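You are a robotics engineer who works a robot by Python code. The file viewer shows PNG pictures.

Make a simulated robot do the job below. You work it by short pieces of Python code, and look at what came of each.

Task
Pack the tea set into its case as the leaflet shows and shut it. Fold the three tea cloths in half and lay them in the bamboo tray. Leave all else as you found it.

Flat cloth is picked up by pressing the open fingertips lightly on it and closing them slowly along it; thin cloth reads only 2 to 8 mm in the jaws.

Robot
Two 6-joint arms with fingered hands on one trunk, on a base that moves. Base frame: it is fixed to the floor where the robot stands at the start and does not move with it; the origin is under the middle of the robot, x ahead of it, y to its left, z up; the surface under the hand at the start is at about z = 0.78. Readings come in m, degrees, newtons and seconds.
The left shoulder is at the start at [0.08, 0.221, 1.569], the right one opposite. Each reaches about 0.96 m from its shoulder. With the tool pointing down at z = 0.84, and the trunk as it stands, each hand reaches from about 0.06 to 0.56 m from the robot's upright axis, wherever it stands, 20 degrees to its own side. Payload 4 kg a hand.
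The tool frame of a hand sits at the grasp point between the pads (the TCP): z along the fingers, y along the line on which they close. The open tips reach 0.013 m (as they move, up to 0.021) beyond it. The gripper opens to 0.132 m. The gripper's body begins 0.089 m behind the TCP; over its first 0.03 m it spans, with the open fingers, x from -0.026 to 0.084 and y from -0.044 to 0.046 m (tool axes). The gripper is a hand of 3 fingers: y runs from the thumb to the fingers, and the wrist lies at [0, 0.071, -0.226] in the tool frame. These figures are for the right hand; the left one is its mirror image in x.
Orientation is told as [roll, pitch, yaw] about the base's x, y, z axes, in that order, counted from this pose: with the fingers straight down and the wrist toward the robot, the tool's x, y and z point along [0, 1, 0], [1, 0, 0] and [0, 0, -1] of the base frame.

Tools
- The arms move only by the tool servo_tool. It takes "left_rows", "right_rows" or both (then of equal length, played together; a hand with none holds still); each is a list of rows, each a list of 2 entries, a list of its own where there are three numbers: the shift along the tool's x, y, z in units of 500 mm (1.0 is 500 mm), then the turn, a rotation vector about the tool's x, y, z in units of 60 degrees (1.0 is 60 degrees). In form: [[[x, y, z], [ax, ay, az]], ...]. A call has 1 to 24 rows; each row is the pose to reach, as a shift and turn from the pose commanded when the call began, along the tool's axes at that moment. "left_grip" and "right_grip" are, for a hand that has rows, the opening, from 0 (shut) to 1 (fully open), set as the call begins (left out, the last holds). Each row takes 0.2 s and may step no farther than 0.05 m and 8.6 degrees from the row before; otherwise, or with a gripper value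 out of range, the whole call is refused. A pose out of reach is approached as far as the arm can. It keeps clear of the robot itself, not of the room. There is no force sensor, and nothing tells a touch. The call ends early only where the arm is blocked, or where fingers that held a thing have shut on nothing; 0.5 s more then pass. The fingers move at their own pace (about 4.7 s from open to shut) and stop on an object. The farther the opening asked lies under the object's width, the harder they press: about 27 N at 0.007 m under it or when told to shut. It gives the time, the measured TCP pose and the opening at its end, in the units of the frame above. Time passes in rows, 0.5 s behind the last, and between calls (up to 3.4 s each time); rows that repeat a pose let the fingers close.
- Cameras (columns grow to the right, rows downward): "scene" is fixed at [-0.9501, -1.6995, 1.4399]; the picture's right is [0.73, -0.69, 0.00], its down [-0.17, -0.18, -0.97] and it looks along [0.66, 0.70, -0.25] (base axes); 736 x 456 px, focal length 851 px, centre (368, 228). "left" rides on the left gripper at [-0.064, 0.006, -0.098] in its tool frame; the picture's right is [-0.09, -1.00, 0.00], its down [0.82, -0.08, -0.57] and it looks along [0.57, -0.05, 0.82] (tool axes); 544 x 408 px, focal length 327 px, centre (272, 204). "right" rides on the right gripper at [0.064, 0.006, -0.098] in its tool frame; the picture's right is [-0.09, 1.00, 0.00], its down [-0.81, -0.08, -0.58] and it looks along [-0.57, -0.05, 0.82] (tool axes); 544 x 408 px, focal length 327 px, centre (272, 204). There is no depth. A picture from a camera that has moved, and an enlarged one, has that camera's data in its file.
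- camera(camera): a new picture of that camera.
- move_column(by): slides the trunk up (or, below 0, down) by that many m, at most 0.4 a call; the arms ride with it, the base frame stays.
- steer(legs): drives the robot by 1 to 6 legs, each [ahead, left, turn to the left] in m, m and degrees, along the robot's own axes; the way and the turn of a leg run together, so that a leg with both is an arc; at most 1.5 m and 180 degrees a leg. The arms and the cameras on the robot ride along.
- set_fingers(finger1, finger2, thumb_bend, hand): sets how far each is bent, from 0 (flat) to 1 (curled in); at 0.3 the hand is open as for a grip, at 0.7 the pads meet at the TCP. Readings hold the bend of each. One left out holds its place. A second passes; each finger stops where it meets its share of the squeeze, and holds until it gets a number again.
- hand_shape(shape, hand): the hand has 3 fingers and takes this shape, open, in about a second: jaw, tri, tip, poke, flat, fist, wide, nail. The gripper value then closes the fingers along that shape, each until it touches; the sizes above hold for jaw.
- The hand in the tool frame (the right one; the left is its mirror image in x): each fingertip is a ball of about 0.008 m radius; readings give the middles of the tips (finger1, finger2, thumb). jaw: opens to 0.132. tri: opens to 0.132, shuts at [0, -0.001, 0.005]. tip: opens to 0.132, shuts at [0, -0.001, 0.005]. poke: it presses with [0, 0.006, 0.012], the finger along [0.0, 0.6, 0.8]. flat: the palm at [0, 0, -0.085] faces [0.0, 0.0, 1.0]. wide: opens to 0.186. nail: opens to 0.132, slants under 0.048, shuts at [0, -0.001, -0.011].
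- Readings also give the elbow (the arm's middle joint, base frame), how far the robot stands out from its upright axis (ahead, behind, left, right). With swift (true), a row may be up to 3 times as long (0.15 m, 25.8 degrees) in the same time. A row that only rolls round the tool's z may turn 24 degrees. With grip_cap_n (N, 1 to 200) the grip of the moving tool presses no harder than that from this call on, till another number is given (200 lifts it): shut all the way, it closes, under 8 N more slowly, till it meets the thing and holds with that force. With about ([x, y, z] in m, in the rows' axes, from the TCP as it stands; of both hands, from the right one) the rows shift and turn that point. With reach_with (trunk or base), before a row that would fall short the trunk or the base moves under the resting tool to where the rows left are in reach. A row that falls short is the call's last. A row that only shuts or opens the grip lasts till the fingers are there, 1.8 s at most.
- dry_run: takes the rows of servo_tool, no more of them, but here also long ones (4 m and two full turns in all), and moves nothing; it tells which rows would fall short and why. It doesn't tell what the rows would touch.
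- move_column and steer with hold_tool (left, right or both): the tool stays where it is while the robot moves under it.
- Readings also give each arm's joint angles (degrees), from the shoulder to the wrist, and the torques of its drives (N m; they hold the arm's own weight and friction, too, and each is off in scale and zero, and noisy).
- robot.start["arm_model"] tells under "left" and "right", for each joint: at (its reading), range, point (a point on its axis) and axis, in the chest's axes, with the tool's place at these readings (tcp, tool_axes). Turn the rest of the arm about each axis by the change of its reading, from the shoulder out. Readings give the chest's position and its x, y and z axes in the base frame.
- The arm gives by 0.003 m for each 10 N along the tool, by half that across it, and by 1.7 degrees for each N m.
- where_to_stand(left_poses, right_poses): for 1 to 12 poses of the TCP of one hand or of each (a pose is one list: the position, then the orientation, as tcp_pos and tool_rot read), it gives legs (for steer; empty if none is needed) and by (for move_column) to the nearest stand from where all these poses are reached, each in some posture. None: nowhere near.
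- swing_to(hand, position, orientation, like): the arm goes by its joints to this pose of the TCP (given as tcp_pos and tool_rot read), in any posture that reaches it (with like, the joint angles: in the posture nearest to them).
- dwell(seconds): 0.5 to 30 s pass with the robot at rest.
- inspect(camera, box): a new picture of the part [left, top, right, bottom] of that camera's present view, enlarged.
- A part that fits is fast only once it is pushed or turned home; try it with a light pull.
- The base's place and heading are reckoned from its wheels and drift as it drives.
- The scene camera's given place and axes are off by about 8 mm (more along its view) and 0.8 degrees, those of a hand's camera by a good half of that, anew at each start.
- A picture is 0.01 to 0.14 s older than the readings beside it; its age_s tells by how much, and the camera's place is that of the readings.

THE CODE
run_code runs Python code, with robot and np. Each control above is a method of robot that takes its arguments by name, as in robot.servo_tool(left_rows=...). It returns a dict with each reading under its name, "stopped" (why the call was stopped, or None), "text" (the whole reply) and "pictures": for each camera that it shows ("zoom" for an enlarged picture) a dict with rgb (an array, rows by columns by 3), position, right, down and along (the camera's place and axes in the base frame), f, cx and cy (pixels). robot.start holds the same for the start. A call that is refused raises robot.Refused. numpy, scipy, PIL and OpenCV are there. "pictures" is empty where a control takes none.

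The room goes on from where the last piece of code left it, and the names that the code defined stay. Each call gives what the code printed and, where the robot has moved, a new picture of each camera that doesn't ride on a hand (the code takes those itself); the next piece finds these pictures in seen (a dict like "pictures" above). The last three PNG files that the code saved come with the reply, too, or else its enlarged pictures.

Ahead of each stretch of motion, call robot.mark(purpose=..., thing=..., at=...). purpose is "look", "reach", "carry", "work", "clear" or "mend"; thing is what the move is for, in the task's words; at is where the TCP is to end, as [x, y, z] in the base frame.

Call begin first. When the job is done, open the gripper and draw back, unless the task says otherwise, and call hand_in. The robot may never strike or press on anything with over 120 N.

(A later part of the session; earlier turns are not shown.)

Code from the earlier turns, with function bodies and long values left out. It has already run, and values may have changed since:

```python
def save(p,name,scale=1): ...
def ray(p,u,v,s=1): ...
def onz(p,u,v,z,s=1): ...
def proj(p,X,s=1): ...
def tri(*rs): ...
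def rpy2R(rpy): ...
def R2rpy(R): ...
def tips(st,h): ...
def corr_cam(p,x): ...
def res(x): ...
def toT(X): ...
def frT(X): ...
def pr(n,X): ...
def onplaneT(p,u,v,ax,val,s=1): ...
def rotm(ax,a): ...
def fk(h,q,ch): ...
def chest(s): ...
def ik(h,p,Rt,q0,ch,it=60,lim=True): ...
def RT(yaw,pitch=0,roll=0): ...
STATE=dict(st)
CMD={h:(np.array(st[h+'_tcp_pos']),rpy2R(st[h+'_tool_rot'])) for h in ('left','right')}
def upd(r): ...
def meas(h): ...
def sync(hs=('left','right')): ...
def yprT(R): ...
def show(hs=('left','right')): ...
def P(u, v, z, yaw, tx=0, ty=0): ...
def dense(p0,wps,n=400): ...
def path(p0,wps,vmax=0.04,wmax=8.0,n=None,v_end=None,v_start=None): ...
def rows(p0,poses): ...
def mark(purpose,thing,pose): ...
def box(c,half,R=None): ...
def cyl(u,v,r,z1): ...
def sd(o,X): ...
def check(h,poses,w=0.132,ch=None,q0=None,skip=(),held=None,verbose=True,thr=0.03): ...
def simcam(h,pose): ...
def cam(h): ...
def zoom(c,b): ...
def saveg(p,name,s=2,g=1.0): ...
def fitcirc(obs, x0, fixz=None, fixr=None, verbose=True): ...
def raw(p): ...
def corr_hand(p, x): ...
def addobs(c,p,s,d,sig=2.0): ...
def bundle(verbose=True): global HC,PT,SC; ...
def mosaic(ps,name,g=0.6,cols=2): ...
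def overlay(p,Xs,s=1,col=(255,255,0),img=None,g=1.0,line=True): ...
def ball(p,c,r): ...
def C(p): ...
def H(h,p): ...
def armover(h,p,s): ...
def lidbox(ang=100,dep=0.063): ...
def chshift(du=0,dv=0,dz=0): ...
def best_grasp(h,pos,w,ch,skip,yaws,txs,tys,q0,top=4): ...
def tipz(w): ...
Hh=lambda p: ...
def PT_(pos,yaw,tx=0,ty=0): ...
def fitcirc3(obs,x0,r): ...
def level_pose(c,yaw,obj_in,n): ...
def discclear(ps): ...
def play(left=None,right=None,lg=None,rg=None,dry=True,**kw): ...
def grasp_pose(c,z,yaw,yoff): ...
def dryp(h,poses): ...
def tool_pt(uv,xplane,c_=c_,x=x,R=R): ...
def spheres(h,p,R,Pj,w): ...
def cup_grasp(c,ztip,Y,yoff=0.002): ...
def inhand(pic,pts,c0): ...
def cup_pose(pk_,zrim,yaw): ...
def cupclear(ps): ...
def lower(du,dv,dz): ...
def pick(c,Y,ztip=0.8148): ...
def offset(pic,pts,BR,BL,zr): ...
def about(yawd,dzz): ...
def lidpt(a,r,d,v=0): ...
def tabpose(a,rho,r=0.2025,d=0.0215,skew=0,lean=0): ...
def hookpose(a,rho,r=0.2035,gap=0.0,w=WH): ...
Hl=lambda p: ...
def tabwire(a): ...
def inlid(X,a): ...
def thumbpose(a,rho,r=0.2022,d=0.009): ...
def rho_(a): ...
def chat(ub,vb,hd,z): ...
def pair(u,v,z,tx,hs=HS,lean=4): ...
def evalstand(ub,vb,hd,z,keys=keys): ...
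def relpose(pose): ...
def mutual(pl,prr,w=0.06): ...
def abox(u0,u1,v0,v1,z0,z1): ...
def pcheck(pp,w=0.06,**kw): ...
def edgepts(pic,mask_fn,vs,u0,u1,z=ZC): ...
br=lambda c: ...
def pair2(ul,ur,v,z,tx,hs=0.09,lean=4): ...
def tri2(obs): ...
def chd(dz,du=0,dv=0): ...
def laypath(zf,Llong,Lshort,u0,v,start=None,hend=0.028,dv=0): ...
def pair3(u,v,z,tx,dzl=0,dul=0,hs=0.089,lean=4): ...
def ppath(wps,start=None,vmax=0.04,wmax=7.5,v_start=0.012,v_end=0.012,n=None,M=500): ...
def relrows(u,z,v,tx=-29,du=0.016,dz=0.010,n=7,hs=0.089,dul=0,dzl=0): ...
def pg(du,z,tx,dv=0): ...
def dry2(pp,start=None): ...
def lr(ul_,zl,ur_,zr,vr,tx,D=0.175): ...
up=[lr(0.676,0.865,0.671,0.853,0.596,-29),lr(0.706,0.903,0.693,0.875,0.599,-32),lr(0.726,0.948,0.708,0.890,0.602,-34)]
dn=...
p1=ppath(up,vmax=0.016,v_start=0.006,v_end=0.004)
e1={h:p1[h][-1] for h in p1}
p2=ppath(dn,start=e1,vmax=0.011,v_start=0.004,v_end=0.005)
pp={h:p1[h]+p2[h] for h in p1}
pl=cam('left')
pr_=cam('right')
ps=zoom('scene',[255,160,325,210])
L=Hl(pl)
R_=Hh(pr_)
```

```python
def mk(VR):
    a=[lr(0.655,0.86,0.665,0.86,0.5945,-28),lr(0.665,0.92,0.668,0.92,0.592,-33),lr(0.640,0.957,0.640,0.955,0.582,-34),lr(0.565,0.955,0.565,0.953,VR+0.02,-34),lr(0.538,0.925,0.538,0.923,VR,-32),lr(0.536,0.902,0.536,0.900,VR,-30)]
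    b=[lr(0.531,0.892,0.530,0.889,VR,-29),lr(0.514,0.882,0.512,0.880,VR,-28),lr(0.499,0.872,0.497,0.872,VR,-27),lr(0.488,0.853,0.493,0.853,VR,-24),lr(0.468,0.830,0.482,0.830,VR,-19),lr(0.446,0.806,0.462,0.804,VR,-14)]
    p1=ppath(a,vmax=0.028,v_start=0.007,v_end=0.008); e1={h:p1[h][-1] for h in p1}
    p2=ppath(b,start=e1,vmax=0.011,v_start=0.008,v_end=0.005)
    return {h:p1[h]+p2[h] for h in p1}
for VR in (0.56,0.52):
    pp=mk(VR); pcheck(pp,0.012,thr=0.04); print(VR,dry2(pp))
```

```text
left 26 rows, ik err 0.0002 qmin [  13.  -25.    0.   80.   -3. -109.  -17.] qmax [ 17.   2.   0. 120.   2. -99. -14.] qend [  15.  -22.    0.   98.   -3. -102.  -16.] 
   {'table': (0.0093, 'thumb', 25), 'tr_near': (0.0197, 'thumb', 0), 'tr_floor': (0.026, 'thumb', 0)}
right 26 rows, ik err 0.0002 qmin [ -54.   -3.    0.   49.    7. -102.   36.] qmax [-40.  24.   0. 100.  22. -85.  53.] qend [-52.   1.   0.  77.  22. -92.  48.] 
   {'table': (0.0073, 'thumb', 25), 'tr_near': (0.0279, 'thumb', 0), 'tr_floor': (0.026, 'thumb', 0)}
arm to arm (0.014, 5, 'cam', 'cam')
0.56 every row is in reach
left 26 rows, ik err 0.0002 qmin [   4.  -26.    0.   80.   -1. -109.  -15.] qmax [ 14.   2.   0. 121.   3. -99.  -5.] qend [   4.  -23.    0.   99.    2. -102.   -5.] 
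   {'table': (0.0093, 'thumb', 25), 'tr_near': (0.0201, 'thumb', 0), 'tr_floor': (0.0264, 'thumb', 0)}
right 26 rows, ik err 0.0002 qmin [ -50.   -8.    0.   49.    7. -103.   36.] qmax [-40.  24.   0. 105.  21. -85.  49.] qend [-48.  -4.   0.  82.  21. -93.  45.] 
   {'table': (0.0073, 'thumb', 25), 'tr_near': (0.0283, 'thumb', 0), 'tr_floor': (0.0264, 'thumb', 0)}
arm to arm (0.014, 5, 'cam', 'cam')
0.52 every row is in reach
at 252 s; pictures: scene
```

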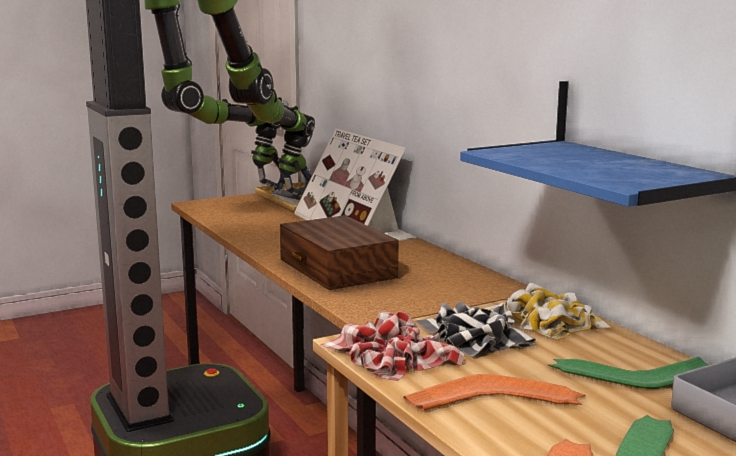

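```python
VR=0.56; pp=mk(VR)
mark('mend','grey tea cloth',pp['right'][-1])
r=play(left=pp['left'],right=pp['right'])
show()
pl=cam('left'); pr_=cam('right'); ps=zoom('scene',[205,170,305,232])
saveg(pl,'l43.png',2,0.6); saveg(pr_,'r77.png',2,0.6); saveg(ps,'s77.png',1,0.7)
```

```text
left T [0.4445 0.733  0.8064] ypr [  0.7 -14.1  -4. ] w 0.005 q [15.2, -22.5, 0.0, 98.4, -3.3, -101.7, -16.1] cmd-meas mm [ 1.5  1.3 -0.4]
right T [0.4617 0.5611 0.805 ] ypr [ -0.6 -14.    4.1] w 0.0007 q [-52.5, 0.8, 0.0, 77.1, 22.5, -91.6, 48.8] cmd-meas mm [ 0.3 -1.1 -1. ]
t 258.5 stopped None chest [0.2875, 0.4137, 1.5239]
at 259 s; pictures: scene, l43.png, r77.png, s77.png
```

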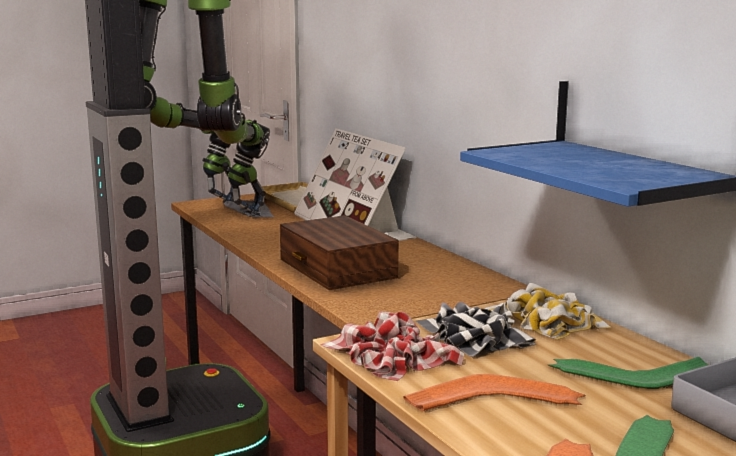

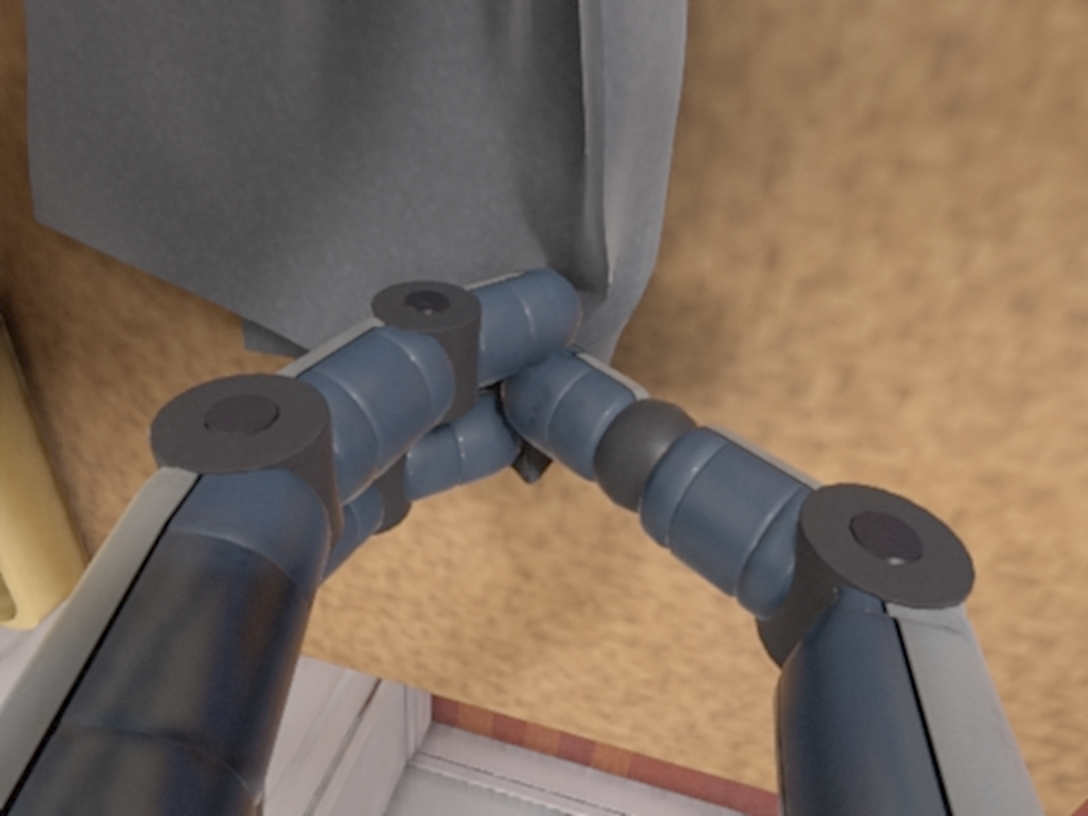

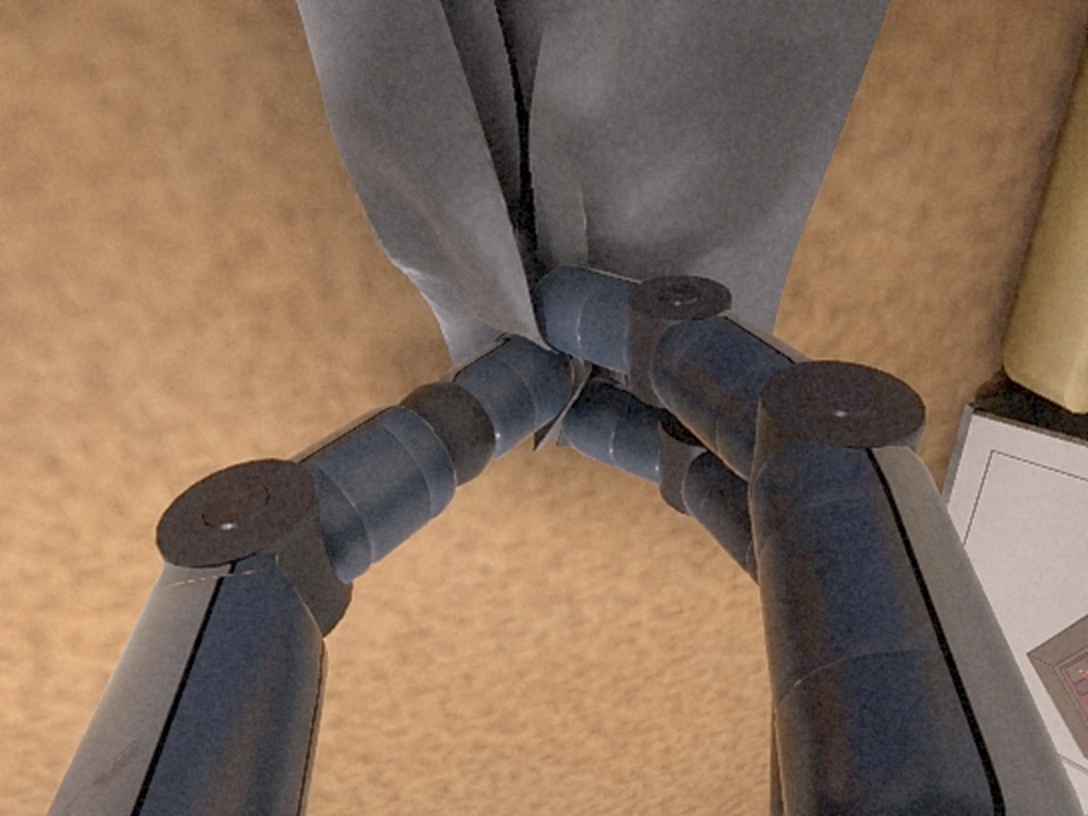

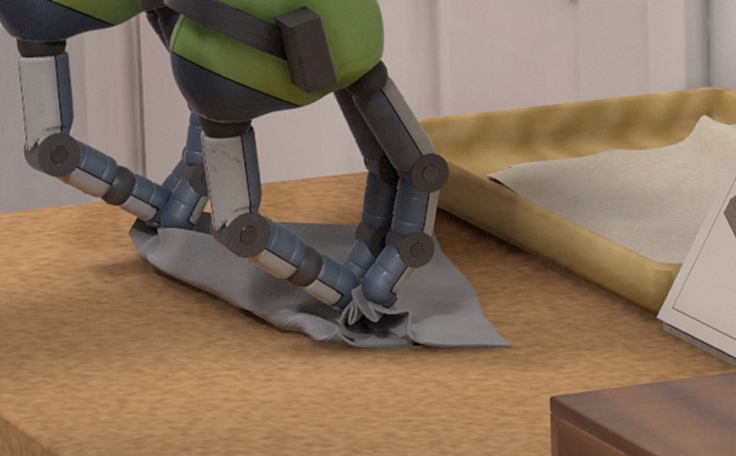

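```python
L=Hl(pl); R_=Hh(pr_)
print('top L',toT(onz(L,36,220,0.782,2)),'bottom L',toT(onz(L,245,350,0.7815,2)))
a=zoom('scene',[246,203,278,223]); saveg(a,'a.png',1,0.6)
print('top R',toT(onz(ps,511,347,0.782,1)),'x',toT(onz(ps,412,345,0.782,1)),toT(onz(ps,355,347,0.782,1)))
print('top edge',toT(onz(R_,775,330,0.782,2)),toT(onz(R_,885,10,0.782,2)),toT(onz(L,28,10,0.782,2)))
print('belly',toT(onz(R_,300,10,0.79,2)),toT(onz(R_,390,262,0.79,2)),toT(onz(R_,450,360,0.787,2)),toT(onz(L,685,10,0.79,2)),toT(onz(L,615,350,0.79,2)))
```

```text
top L [0.572  0.7295 0.782 ] bottom L [0.5214 0.7526 0.7815]
top R [0.5151 0.4998 0.782 ] x [0.4794 0.5228 0.782 ] [0.4568 0.5309 0.782 ]
top edge [0.5259 0.5494 0.782 ] [0.5437 0.6134 0.782 ] [0.5584 0.686  0.782 ]
belly [0.4367 0.6238 0.79  ] [0.4412 0.584  0.79  ] [0.4485 0.561  0.787 ] [0.4318 0.6733 0.79  ] [0.4331 0.7292 0.79  ]
at 259 s; pictures: a.png
```

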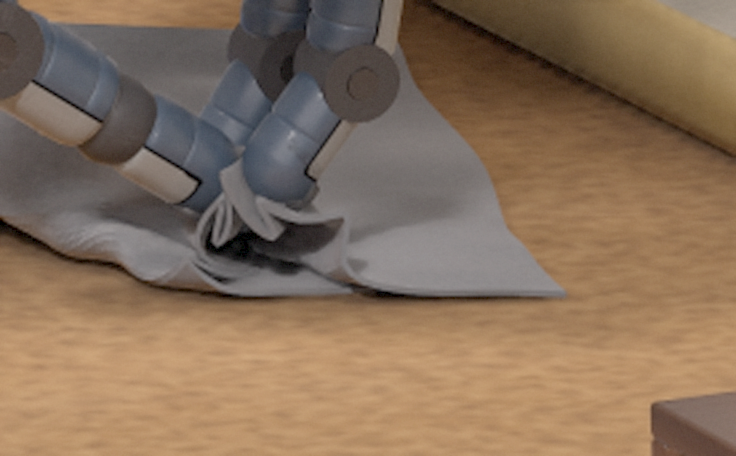

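```python
uu=[0.4605,0.459,0.456,0.451,0.445,0.438,0.431,0.424,0.418,0.414]; zz=[0.8045,0.8052,0.8065,0.8085,0.811,0.8135,0.816,0.819,0.822,0.824]; tt=np.linspace(-14,-9,10)
pr2=[P(u,VR,z,0,t,4) for u,z,t in zip(uu,zz,tt)]
check('right',pr2,0.044); mutual([CMD['left']]*len(pr2),pr2,0.044)
mark('mend','grey tea cloth',pr2[-1])
r=play(right=pr2,rg=0.046/0.132)
show()
pr_=cam('right'); ps=zoom('scene',[222,190,282,228])
saveg(pr_,'r78.png',2,0.6); saveg(ps,'s78.png',1,0.65)
```

```text
right 10 rows, ik err 0.0001 qmin [-55.  -3.   0.  77.  23. -96.  48.] qmax [-52.   1.   0.  84.  27. -92.  53.] qend [-55.  -3.   0.  84.  27. -96.  53.] 
   {'table': (0.0039, 'thumb', 0)}
arm to arm (0.015, 3, 'cam', 'cam')
left T [0.4444 0.7329 0.8065] ypr [  0.7 -14.1  -4. ] w 0.005 q [15.2, -22.5, 0.0, 98.4, -3.3, -101.7, -16.1] cmd-meas mm [ 1.6  1.3 -0.5]
right T [0.4134 0.5612 0.825 ] ypr [-0.  -9.1  4. ] w 0.0468 q [-56.2, -2.5, 0.0, 83.9, 27.3, -96.4, 53.7] cmd-meas mm [ 0.6 -1.2 -1. ]
t 261.0 stopped None chest [0.2873, 0.4136, 1.5239]
at 261 s; pictures: scene, r78.png, s78.png
```

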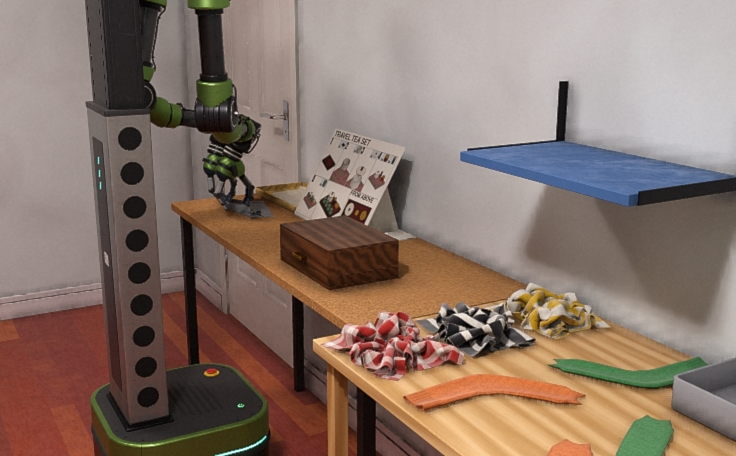

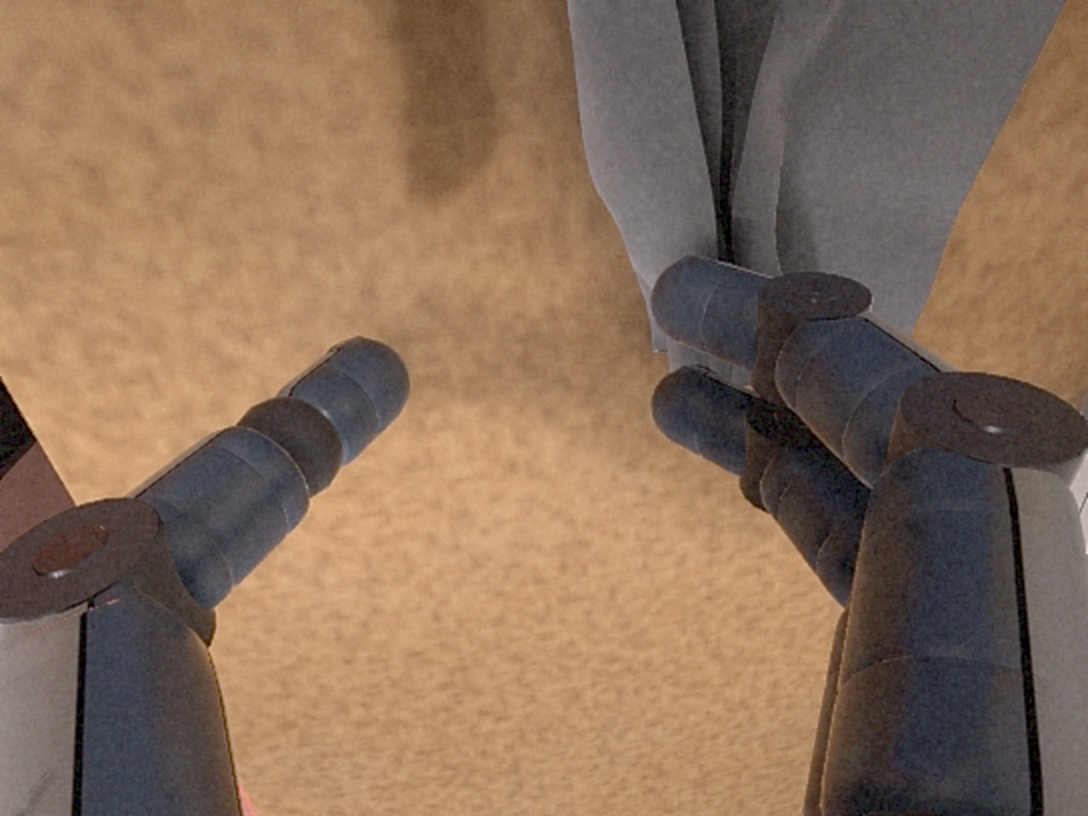

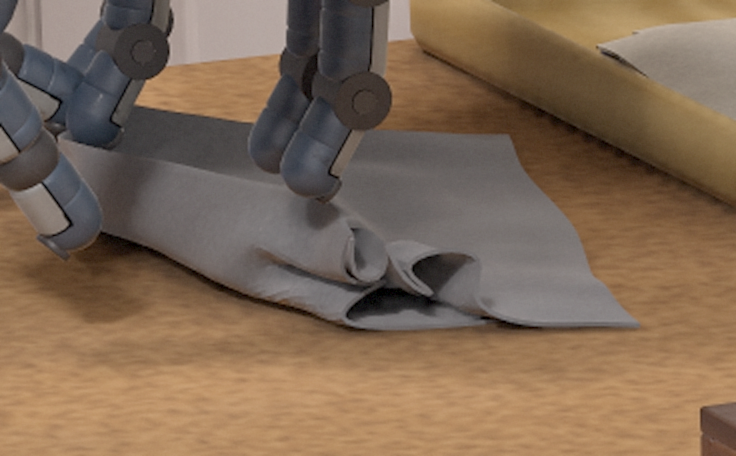

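```python
R_=Hh(pr_)
a=zoom('scene',[243,204,267,220]); saveg(a,'a.png',1,0.55)
b=zoom('right',[270,0,480,200]); saveg(b,'b.png',2,0.5)
pl=cam('left'); saveg(pl,'c.png',2,0.6)
for n,(x,y),z in [('near fold',(572,20),0.79),('near fold',(600,195),0.79),('near fold end',(652,349),0.786),('A far edge',(685,30),0.805),('A far edge',(715,220),0.805),('slit',(725,200),0.80),('B',(765,50),0.80),('B',(735,200),0.80),('C',(780,130),0.797),('C',(777,250),0.797)]:
    print(n,toT(onz(R_,x,y,z,2)))
print('corner',tri2([(ps,637,325,1),(R_,915,330,2)]))
```

```text
near fold [0.4321 0.6183 0.79  ]
near fold [0.4358 0.5854 0.79  ]
near fold end [0.4482 0.5447 0.786 ]
A far edge [0.4489 0.6151 0.805 ]
A far edge [0.4557 0.5811 0.805 ]
slit [0.4598 0.5835 0.8   ]
B [0.4662 0.6101 0.8   ]
B [0.4619 0.5832 0.8   ]
C [0.4721 0.5952 0.797 ]
C [0.4738 0.57   0.797 ]
corner (array([0.5292, 0.5318, 0.7742]), [0.0011, 0.0011])
at 261 s; pictures: a.png, b.png, c.png
```

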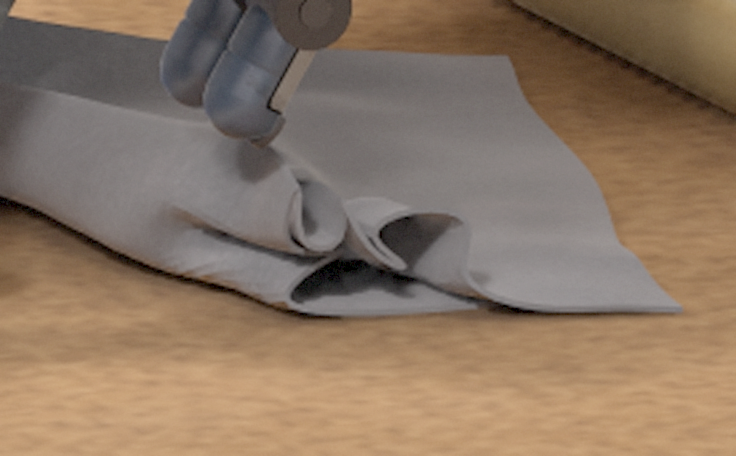

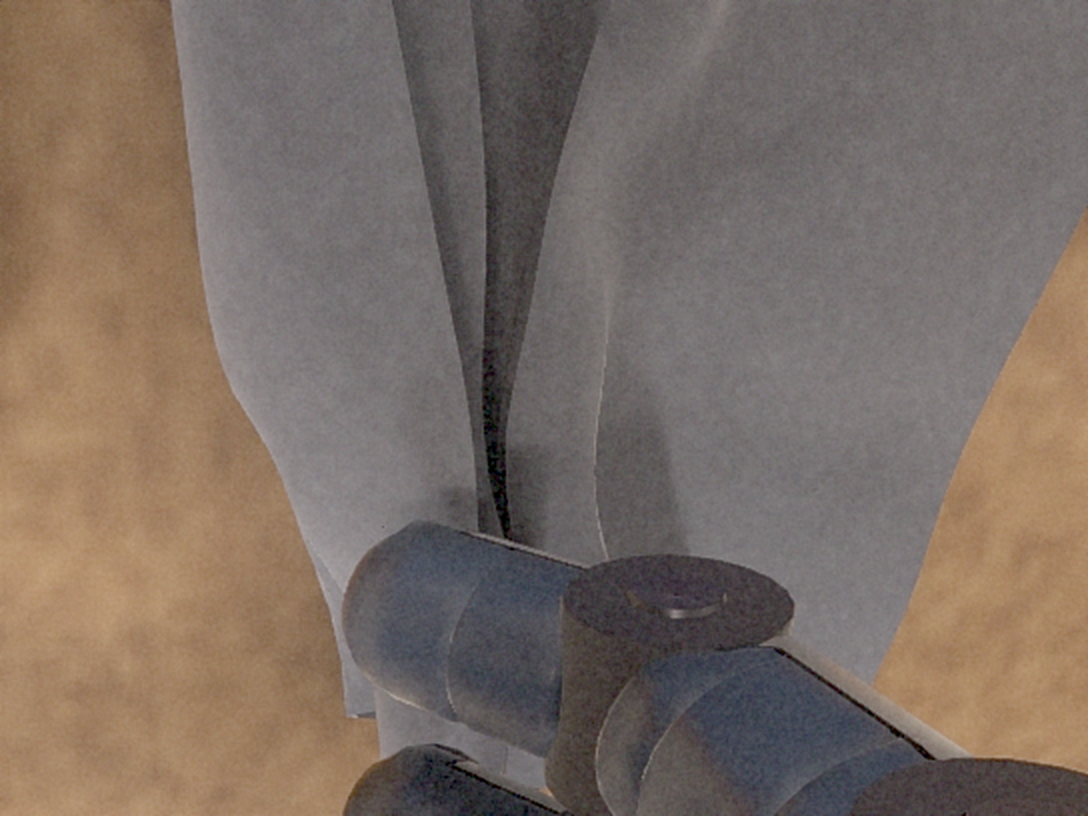

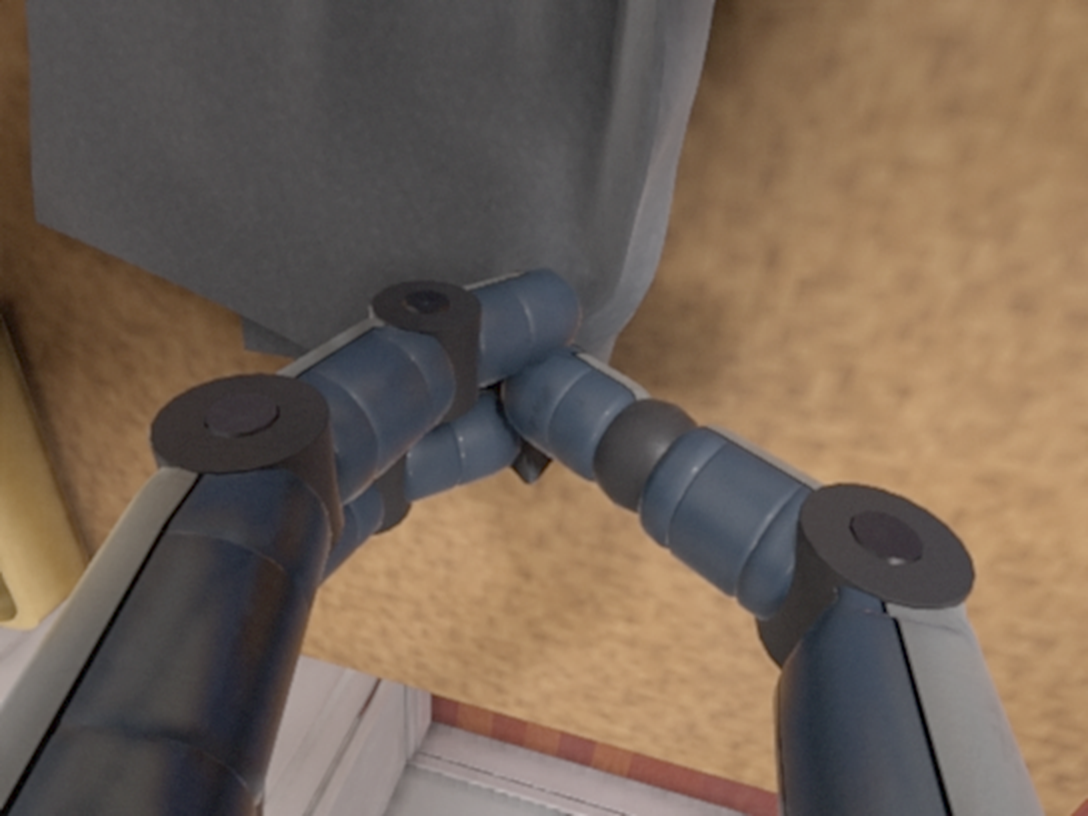

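```python
s0=P(0.4832,0.5038,0.7942,12,1,-7)
s1=P(0.4832+0.046,0.5038+0.013,0.7942,12,1,-7)
pa=path(CMD['right'],[P(0.440,0.535,0.832,5,-6,0),P(0.474,0.507,0.818,11,-1,-6),P(0.4825,0.504,0.802,12,1,-7),s0],vmax=0.02,v_start=0.008,v_end=0.003)
pb=path(s0,[s1],vmax=0.007,v_start=0.004,v_end=0.005)
pr2=pa+pb
check('right',pr2,0.046); mutual([CMD['left']]*len(pr2),pr2,0.046)
for p_ in (s0,s1): print(toT(p_[0]+np.array(STATE['right_fingertips'])@p_[1].T))
print(np.round([toT(p_[0]+np.array(STATE['right_fingertips'])[0]@p_[1].T) for p_ in pa],3).tolist())
mark('mend','grey tea cloth',s1)
r=play(right=pr2)
show(); print(toT(tips(STATE,'right')))
pr_=cam('right'); ps=zoom('scene',[222,190,292,234])
saveg(pr_,'r79.png',2,0.6); saveg(ps,'s79.png',1,0.65)
```

```text
right 14 rows, ik err 0.0002 qmin [ -54.   -2.    0.   47.   14. -112.   31.] qmax [ -41.   20.    0.   84.   27. -100.   51.] qend [ -41.   20.    0.   47.   14. -106.   31.] 
   {'table': (-0.0003, 'finger', 6), 'leaf': (0.0123, 'finger', 13), 'tr_near': (0.0086, 'finger', 13), 'tr_r': (0.0086, 'finger', 13), 'tr_floor': (0.0192, 'finger', 13)}
arm to arm (0.026, 0, 'cam', 'cam')
[[0.5114 0.5215 0.7869]
 [0.5162 0.4985 0.7912]
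 [0.4516 0.4961 0.7906]]
[[0.5574 0.5345 0.7869]
 [0.5622 0.5115 0.7912]
 [0.4976 0.5091 0.7906]]
[[0.454, 0.565, 0.828], [0.467, 0.553, 0.83], [0.48, 0.541, 0.827], [0.493, 0.53, 0.82], [0.506, 0.523, 0.807], [0.511, 0.522, 0.794], [0.511, 0.521, 0.787]]
left T [0.4439 0.7329 0.8066] ypr [  0.7 -14.2  -4. ] w 0.005 q [15.2, -22.5, 0.0, 98.3, -3.3, -101.6, -16.1] cmd-meas mm [ 2.1  1.3 -0.6]
right T [0.5265 0.5176 0.7968] ypr [12.   1.1 -6.9] w 0.0457 q [-41.9, 19.2, 0.0, 48.9, 14.9, -107.0, 31.4] cmd-meas mm [ 2.7 -0.8 -2.6]
t 264.4 stopped None chest [0.2863, 0.4138, 1.5239]
[[0.5521 0.5349 0.7894]
 [0.5594 0.5124 0.7937]
 [0.4949 0.5099 0.7932]]
at 265 s; pictures: scene, r79.png, s79.png
```

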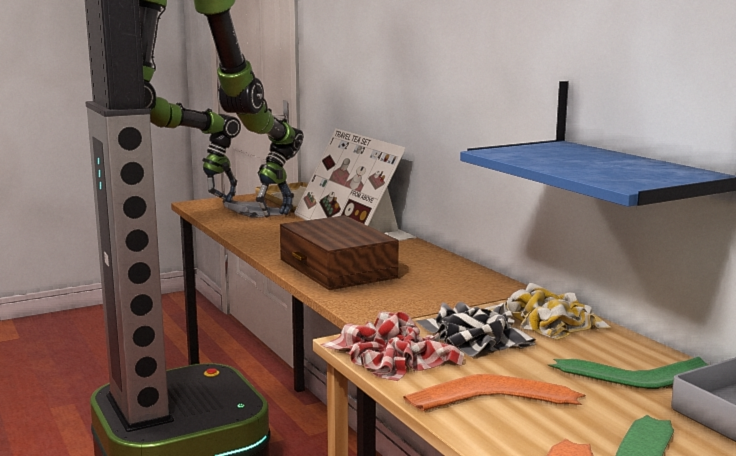

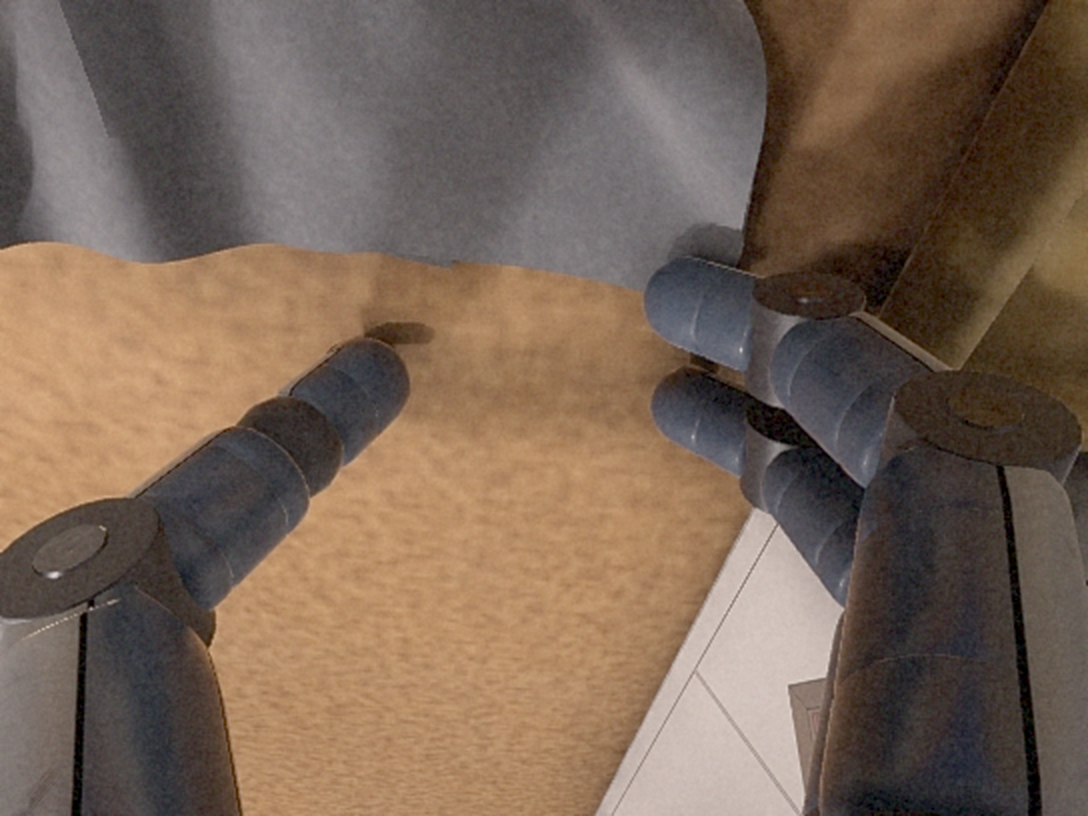

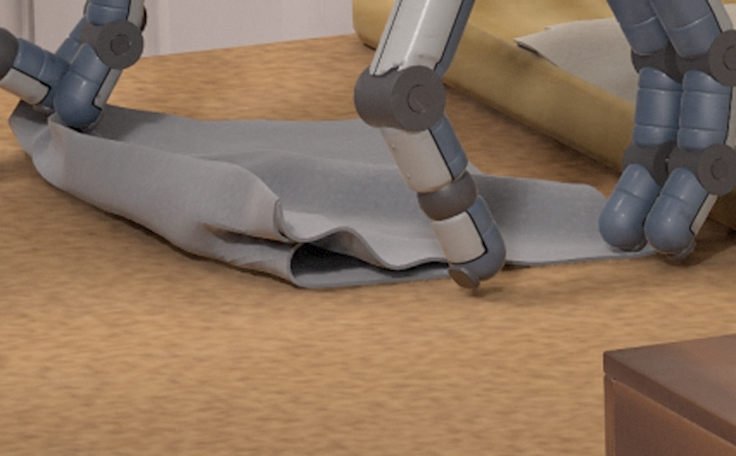

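```python
R_=Hh(pr_); ps0=ps
print('bottom R corner',toT(onz(R_,455,266,0.7815,2)),'side',toT(onz(R_,150,263,0.79,2)))
for (x,y),vs in (((277,203),(0.535,0.545,0.555)),((235,165),(0.57,0.59,0.61))):
    for v in vs:
        o,d=ray(ps,x,y,1); oT,dT=toT(o),toT(d); print((x,y),v,oT+dT*(v-oT[1])/dT[1])
h0=P(0.455,0.561,0.832,0,-5,4)
pr2=path(CMD['right'],[P(0.526,0.517,0.812,11,0,-6),P(0.495,0.535,0.835,6,-4,-1),h0],vmax=0.02,v_start=0.006,v_end=0.008)
check('right',pr2,0.04); mutual([CMD['left']]*len(pr2),pr2,0.04)
mark('mend','grey tea cloth',P(0.455,0.561,0.803,0,-5,4))
r=play(right=pr2,rg=0.024/0.132)
show(['right'])
pr_=cam('right'); ps=zoom('scene',[232,196,274,222])
saveg(pr_,'r80.png',2,0.6); saveg(ps,'s80.png',1,0.6); saveg(zoom('right',[190,20,390,220]),'a.png',2,0.5)
```

```text
bottom R corner [0.5106 0.5324 0.7815] side [0.4597 0.5319 0.79  ]
(277, 203) 0.535 [0.4426 0.535  0.8072]
(277, 203) 0.545 [0.4464 0.545  0.8046]
(277, 203) 0.555 [0.4502 0.555  0.802 ]
(235, 165) 0.57 [0.4428 0.57   0.8114]
(235, 165) 0.59 [0.4503 0.59   0.8064]
(235, 165) 0.61 [0.4578 0.61   0.8013]
right 7 rows, ik err 0.0 qmin [ -49.    3.    0.   52.   15. -111.   32.] qmax [ -41.   18.    0.   78.   29. -102.   48.] qend [ -49.    3.    0.   78.   29. -102.   48.] 
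   {'table': (0.0099, 'finger', 0), 'leaf': (0.0202, 'finger', 0), 'tr_near': (0.0169, 'finger', 0), 'tr_r': (0.0168, 'finger', 0), 'tr_floor': (0.0283, 'finger', 0)}
arm to arm (0.027, 6, 'cam', 'cam')
right T [0.4543 0.562  0.8329] ypr [-0.1 -5.1  3.6] w 0.0227 q [-49.4, 3.0, 0.0, 78.6, 28.4, -102.3, 48.9] cmd-meas mm [ 0.7 -1.  -0.9]
t 266.7 stopped None chest [0.2875, 0.4137, 1.5239]
at 267 s; pictures: scene, r80.png, s80.png, a.png
```

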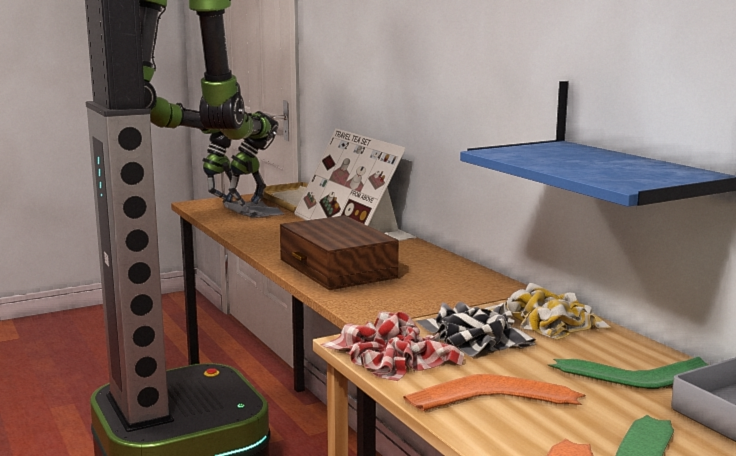

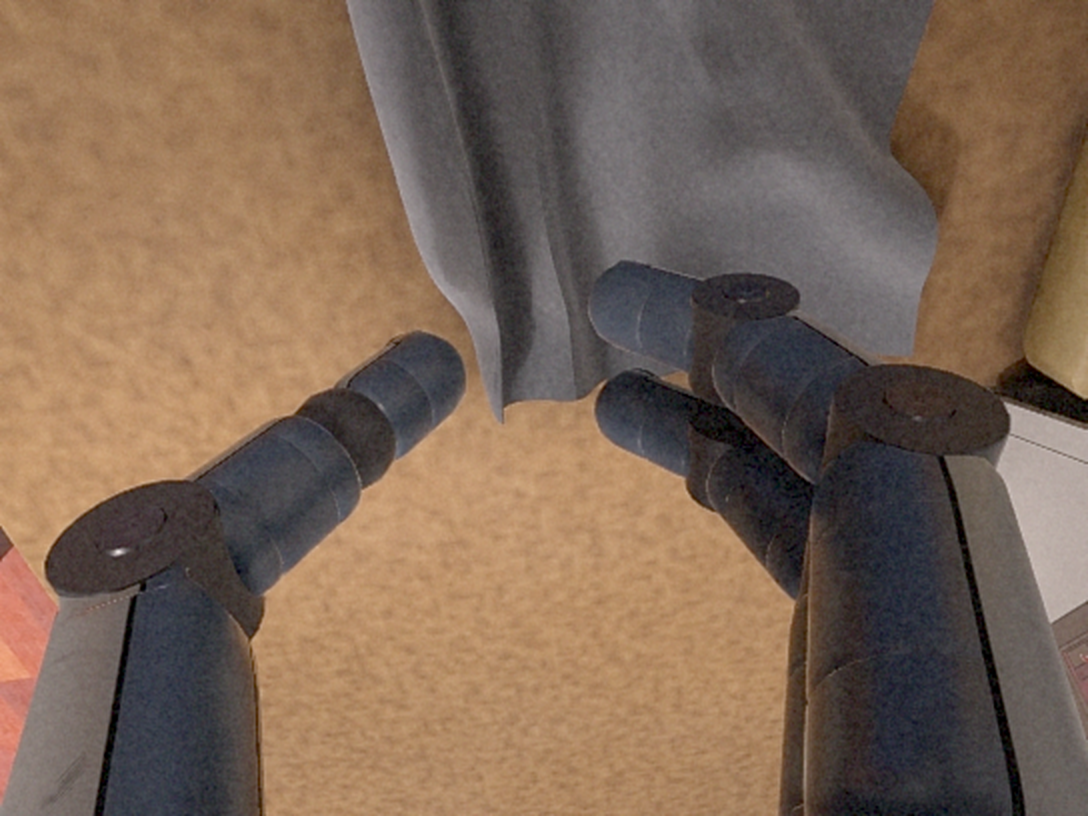

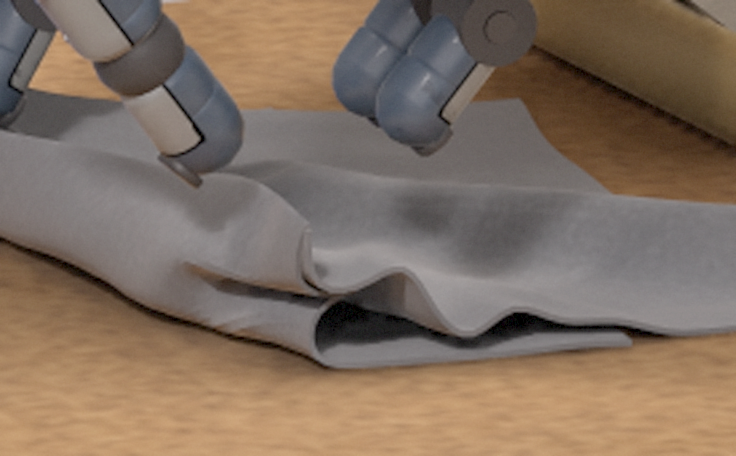

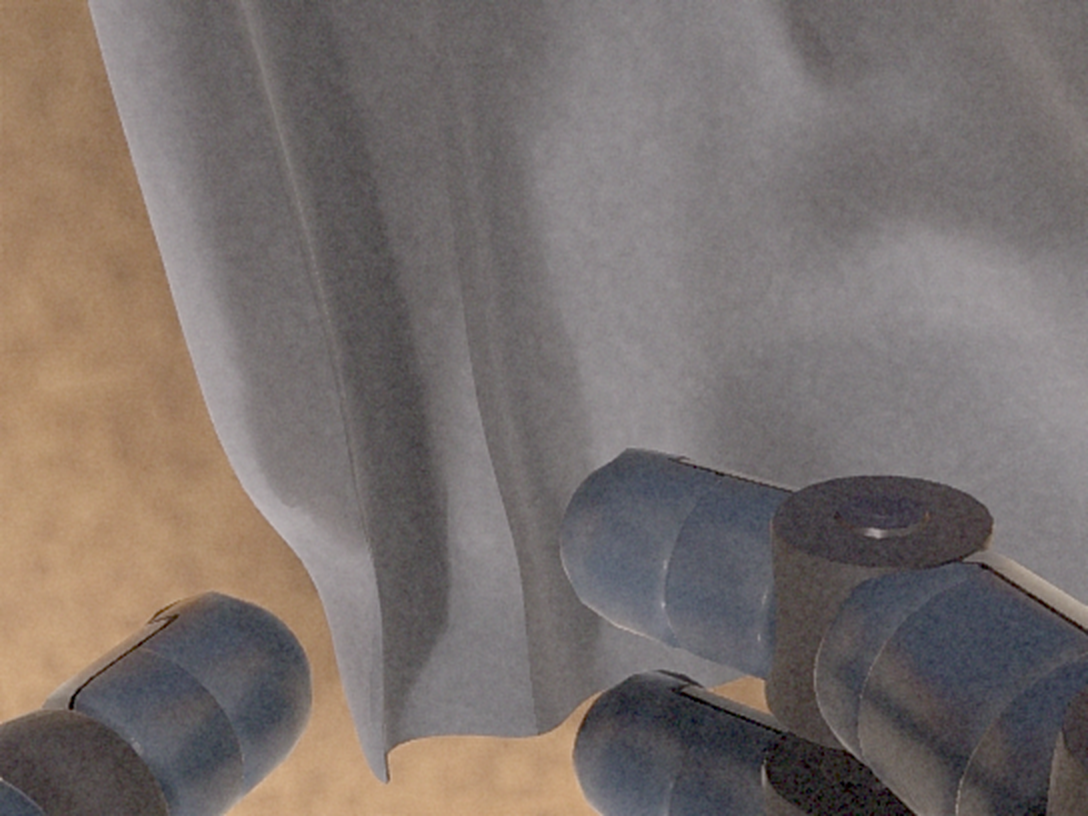

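```python
R_=Hh(pr_)
print('A end',tri2([(R_,502,420,2),(ps,307,228,1)]),'B end',tri2([(R_,575,399,2),(ps,405,268,1)]),'valley',tri2([(R_,520,402,2),(ps,330,290,1)]))
for x,y in [(498,340),(490,280),(478,210),(460,140),(425,5)]: print('A',toT(onz(R_,x,y,0.808,2)))
for x,y in [(487,375),(462,312),(425,262),(400,180)]: print('near silhouette',toT(onz(R_,x,y,0.795,2)))
for x,y in [(572,350),(560,290),(545,220)]: print('B',toT(onz(R_,x,y,0.80,2)))
print('top R corner',toT(onz(R_,913,355,0.782,2)),'bottom R',toT(onz(ps,632,341,0.782,1)))
print('left tips',toT(tips(STATE,'left')))
```

```text
A end (array([0.447 , 0.5394, 0.8075]), [0.0004, 0.0004]) B end (array([0.4658, 0.5366, 0.7978]), [0.0007, 0.0007]) valley (array([0.4511, 0.5367, 0.7953]), [0.0002, 0.0002])
A [0.4484 0.5604 0.808 ]
A [0.4486 0.5742 0.808 ]
A [0.4483 0.5887 0.808 ]
A [0.4468 0.6018 0.808 ]
A [0.4444 0.6235 0.808 ]
near silhouette [0.4441 0.5453 0.795 ]
near silhouette [0.4407 0.5626 0.795 ]
near silhouette [0.4345 0.5755 0.795 ]
near silhouette [0.4326 0.5935 0.795 ]
B [0.4652 0.5517 0.8   ]
B [0.4636 0.567  0.8   ]
B [0.4617 0.583  0.8   ]
top R corner [0.5633 0.5276 0.782 ] bottom R [0.507  0.5203 0.782 ]
left tips [[0.4479 0.7205 0.8023]
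 [0.4555 0.7452 0.8071]
 [0.442  0.7328 0.8074]]
at 267 s; pictures: none, as the robot has not moved
```

```python
g0=P(0.4445,0.5595,0.804,0,-2,4)
pr2=path(CMD['right'],[P(0.446,0.5598,0.821,0,-3,4),g0],vmax=0.007,v_start=0.004,v_end=0.003)
mutual([CMD['left']]*len(pr2),pr2,0.016)
mark('mend','grey tea cloth',g0)
r=play(right=pr2,rg=0.016/0.132)
show(['right']); print(toT(tips(STATE,'right')))
pr_=cam('right'); ps=zoom('scene',[232,196,274,222])
saveg(ps,'s81.png',1,0.6); saveg(zoom('right',[170,70,370,270]),'a.png',2,0.5)
```

```text
arm to arm (0.02, 3, 'cam', 'cam')
right T [0.4435 0.5606 0.8049] ypr [-0.1 -2.2  4. ] w 0.0158 q [-49.0, 4.3, 0.0, 71.6, 30.3, -99.2, 46.1] cmd-meas mm [ 1.  -1.1 -0.9]
t 268.2 stopped None chest [0.2876, 0.4137, 1.5239]
[[0.4596 0.5721 0.8006]
 [0.4605 0.5484 0.8   ]
 [0.4266 0.5608 0.7998]]
at 268 s; pictures: scene, s81.png, a.png
```

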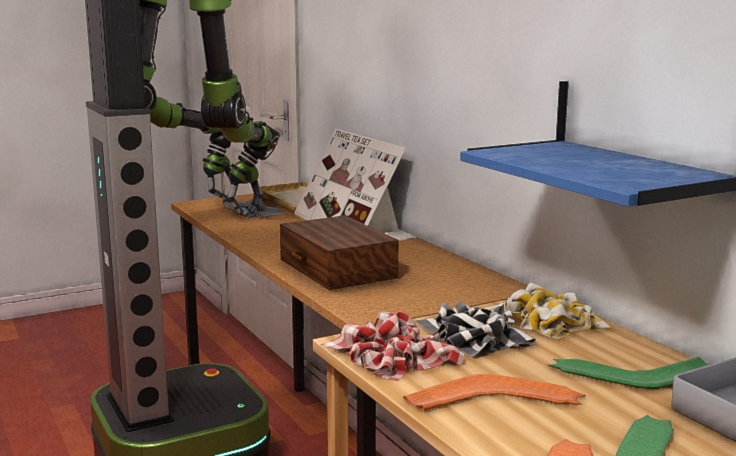

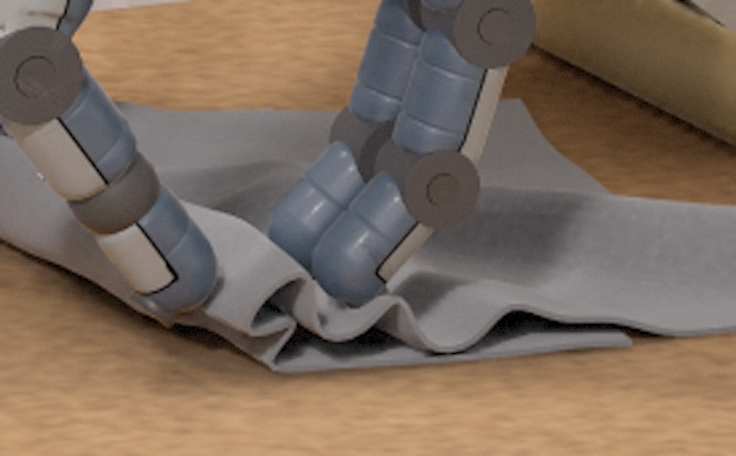

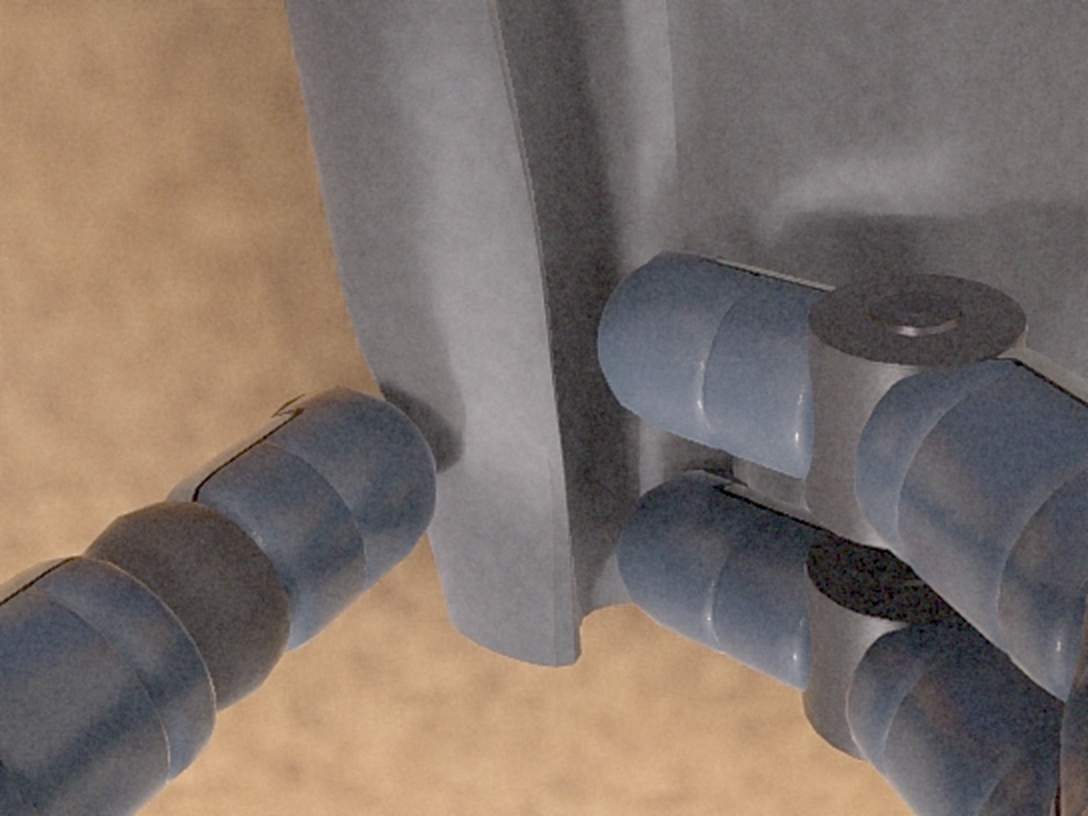

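```python
ss=np.array([0.5,0.85,1,1,1,1,1])
pr2=[P(0.4445+0.003*s,0.5595,0.804-0.0025*s,0,-2,4) for s in ss]
mark('mend','grey tea cloth',pr2[-1])
r=play(right=pr2,rg=0,grip_cap_n=27)
show(['right']); print(toT(tips(STATE,'right')),STATE['right_bend'])
pr_=cam('right'); ps=zoom('scene',[232,196,274,222])
saveg(ps,'s82.png',1,0.6); saveg(zoom('right',[170,70,370,270]),'a.png',2,0.5)
```

```text
right T [0.4469 0.5604 0.8022] ypr [-0.2 -2.1  4. ] w 0.0 q [-48.6, 4.8, 0.0, 70.5, 30.1, -98.8, 45.4] cmd-meas mm [ 0.6 -0.9 -0.7]
t 269.9 stopped None chest [0.2876, 0.4137, 1.5239]
[[0.4523 0.5725 0.7977]
 [0.4521 0.5488 0.7952]
 [0.442  0.5605 0.7981]] [0.71, 0.71, 0.7]
at 270 s; pictures: scene, s82.png, a.png
```

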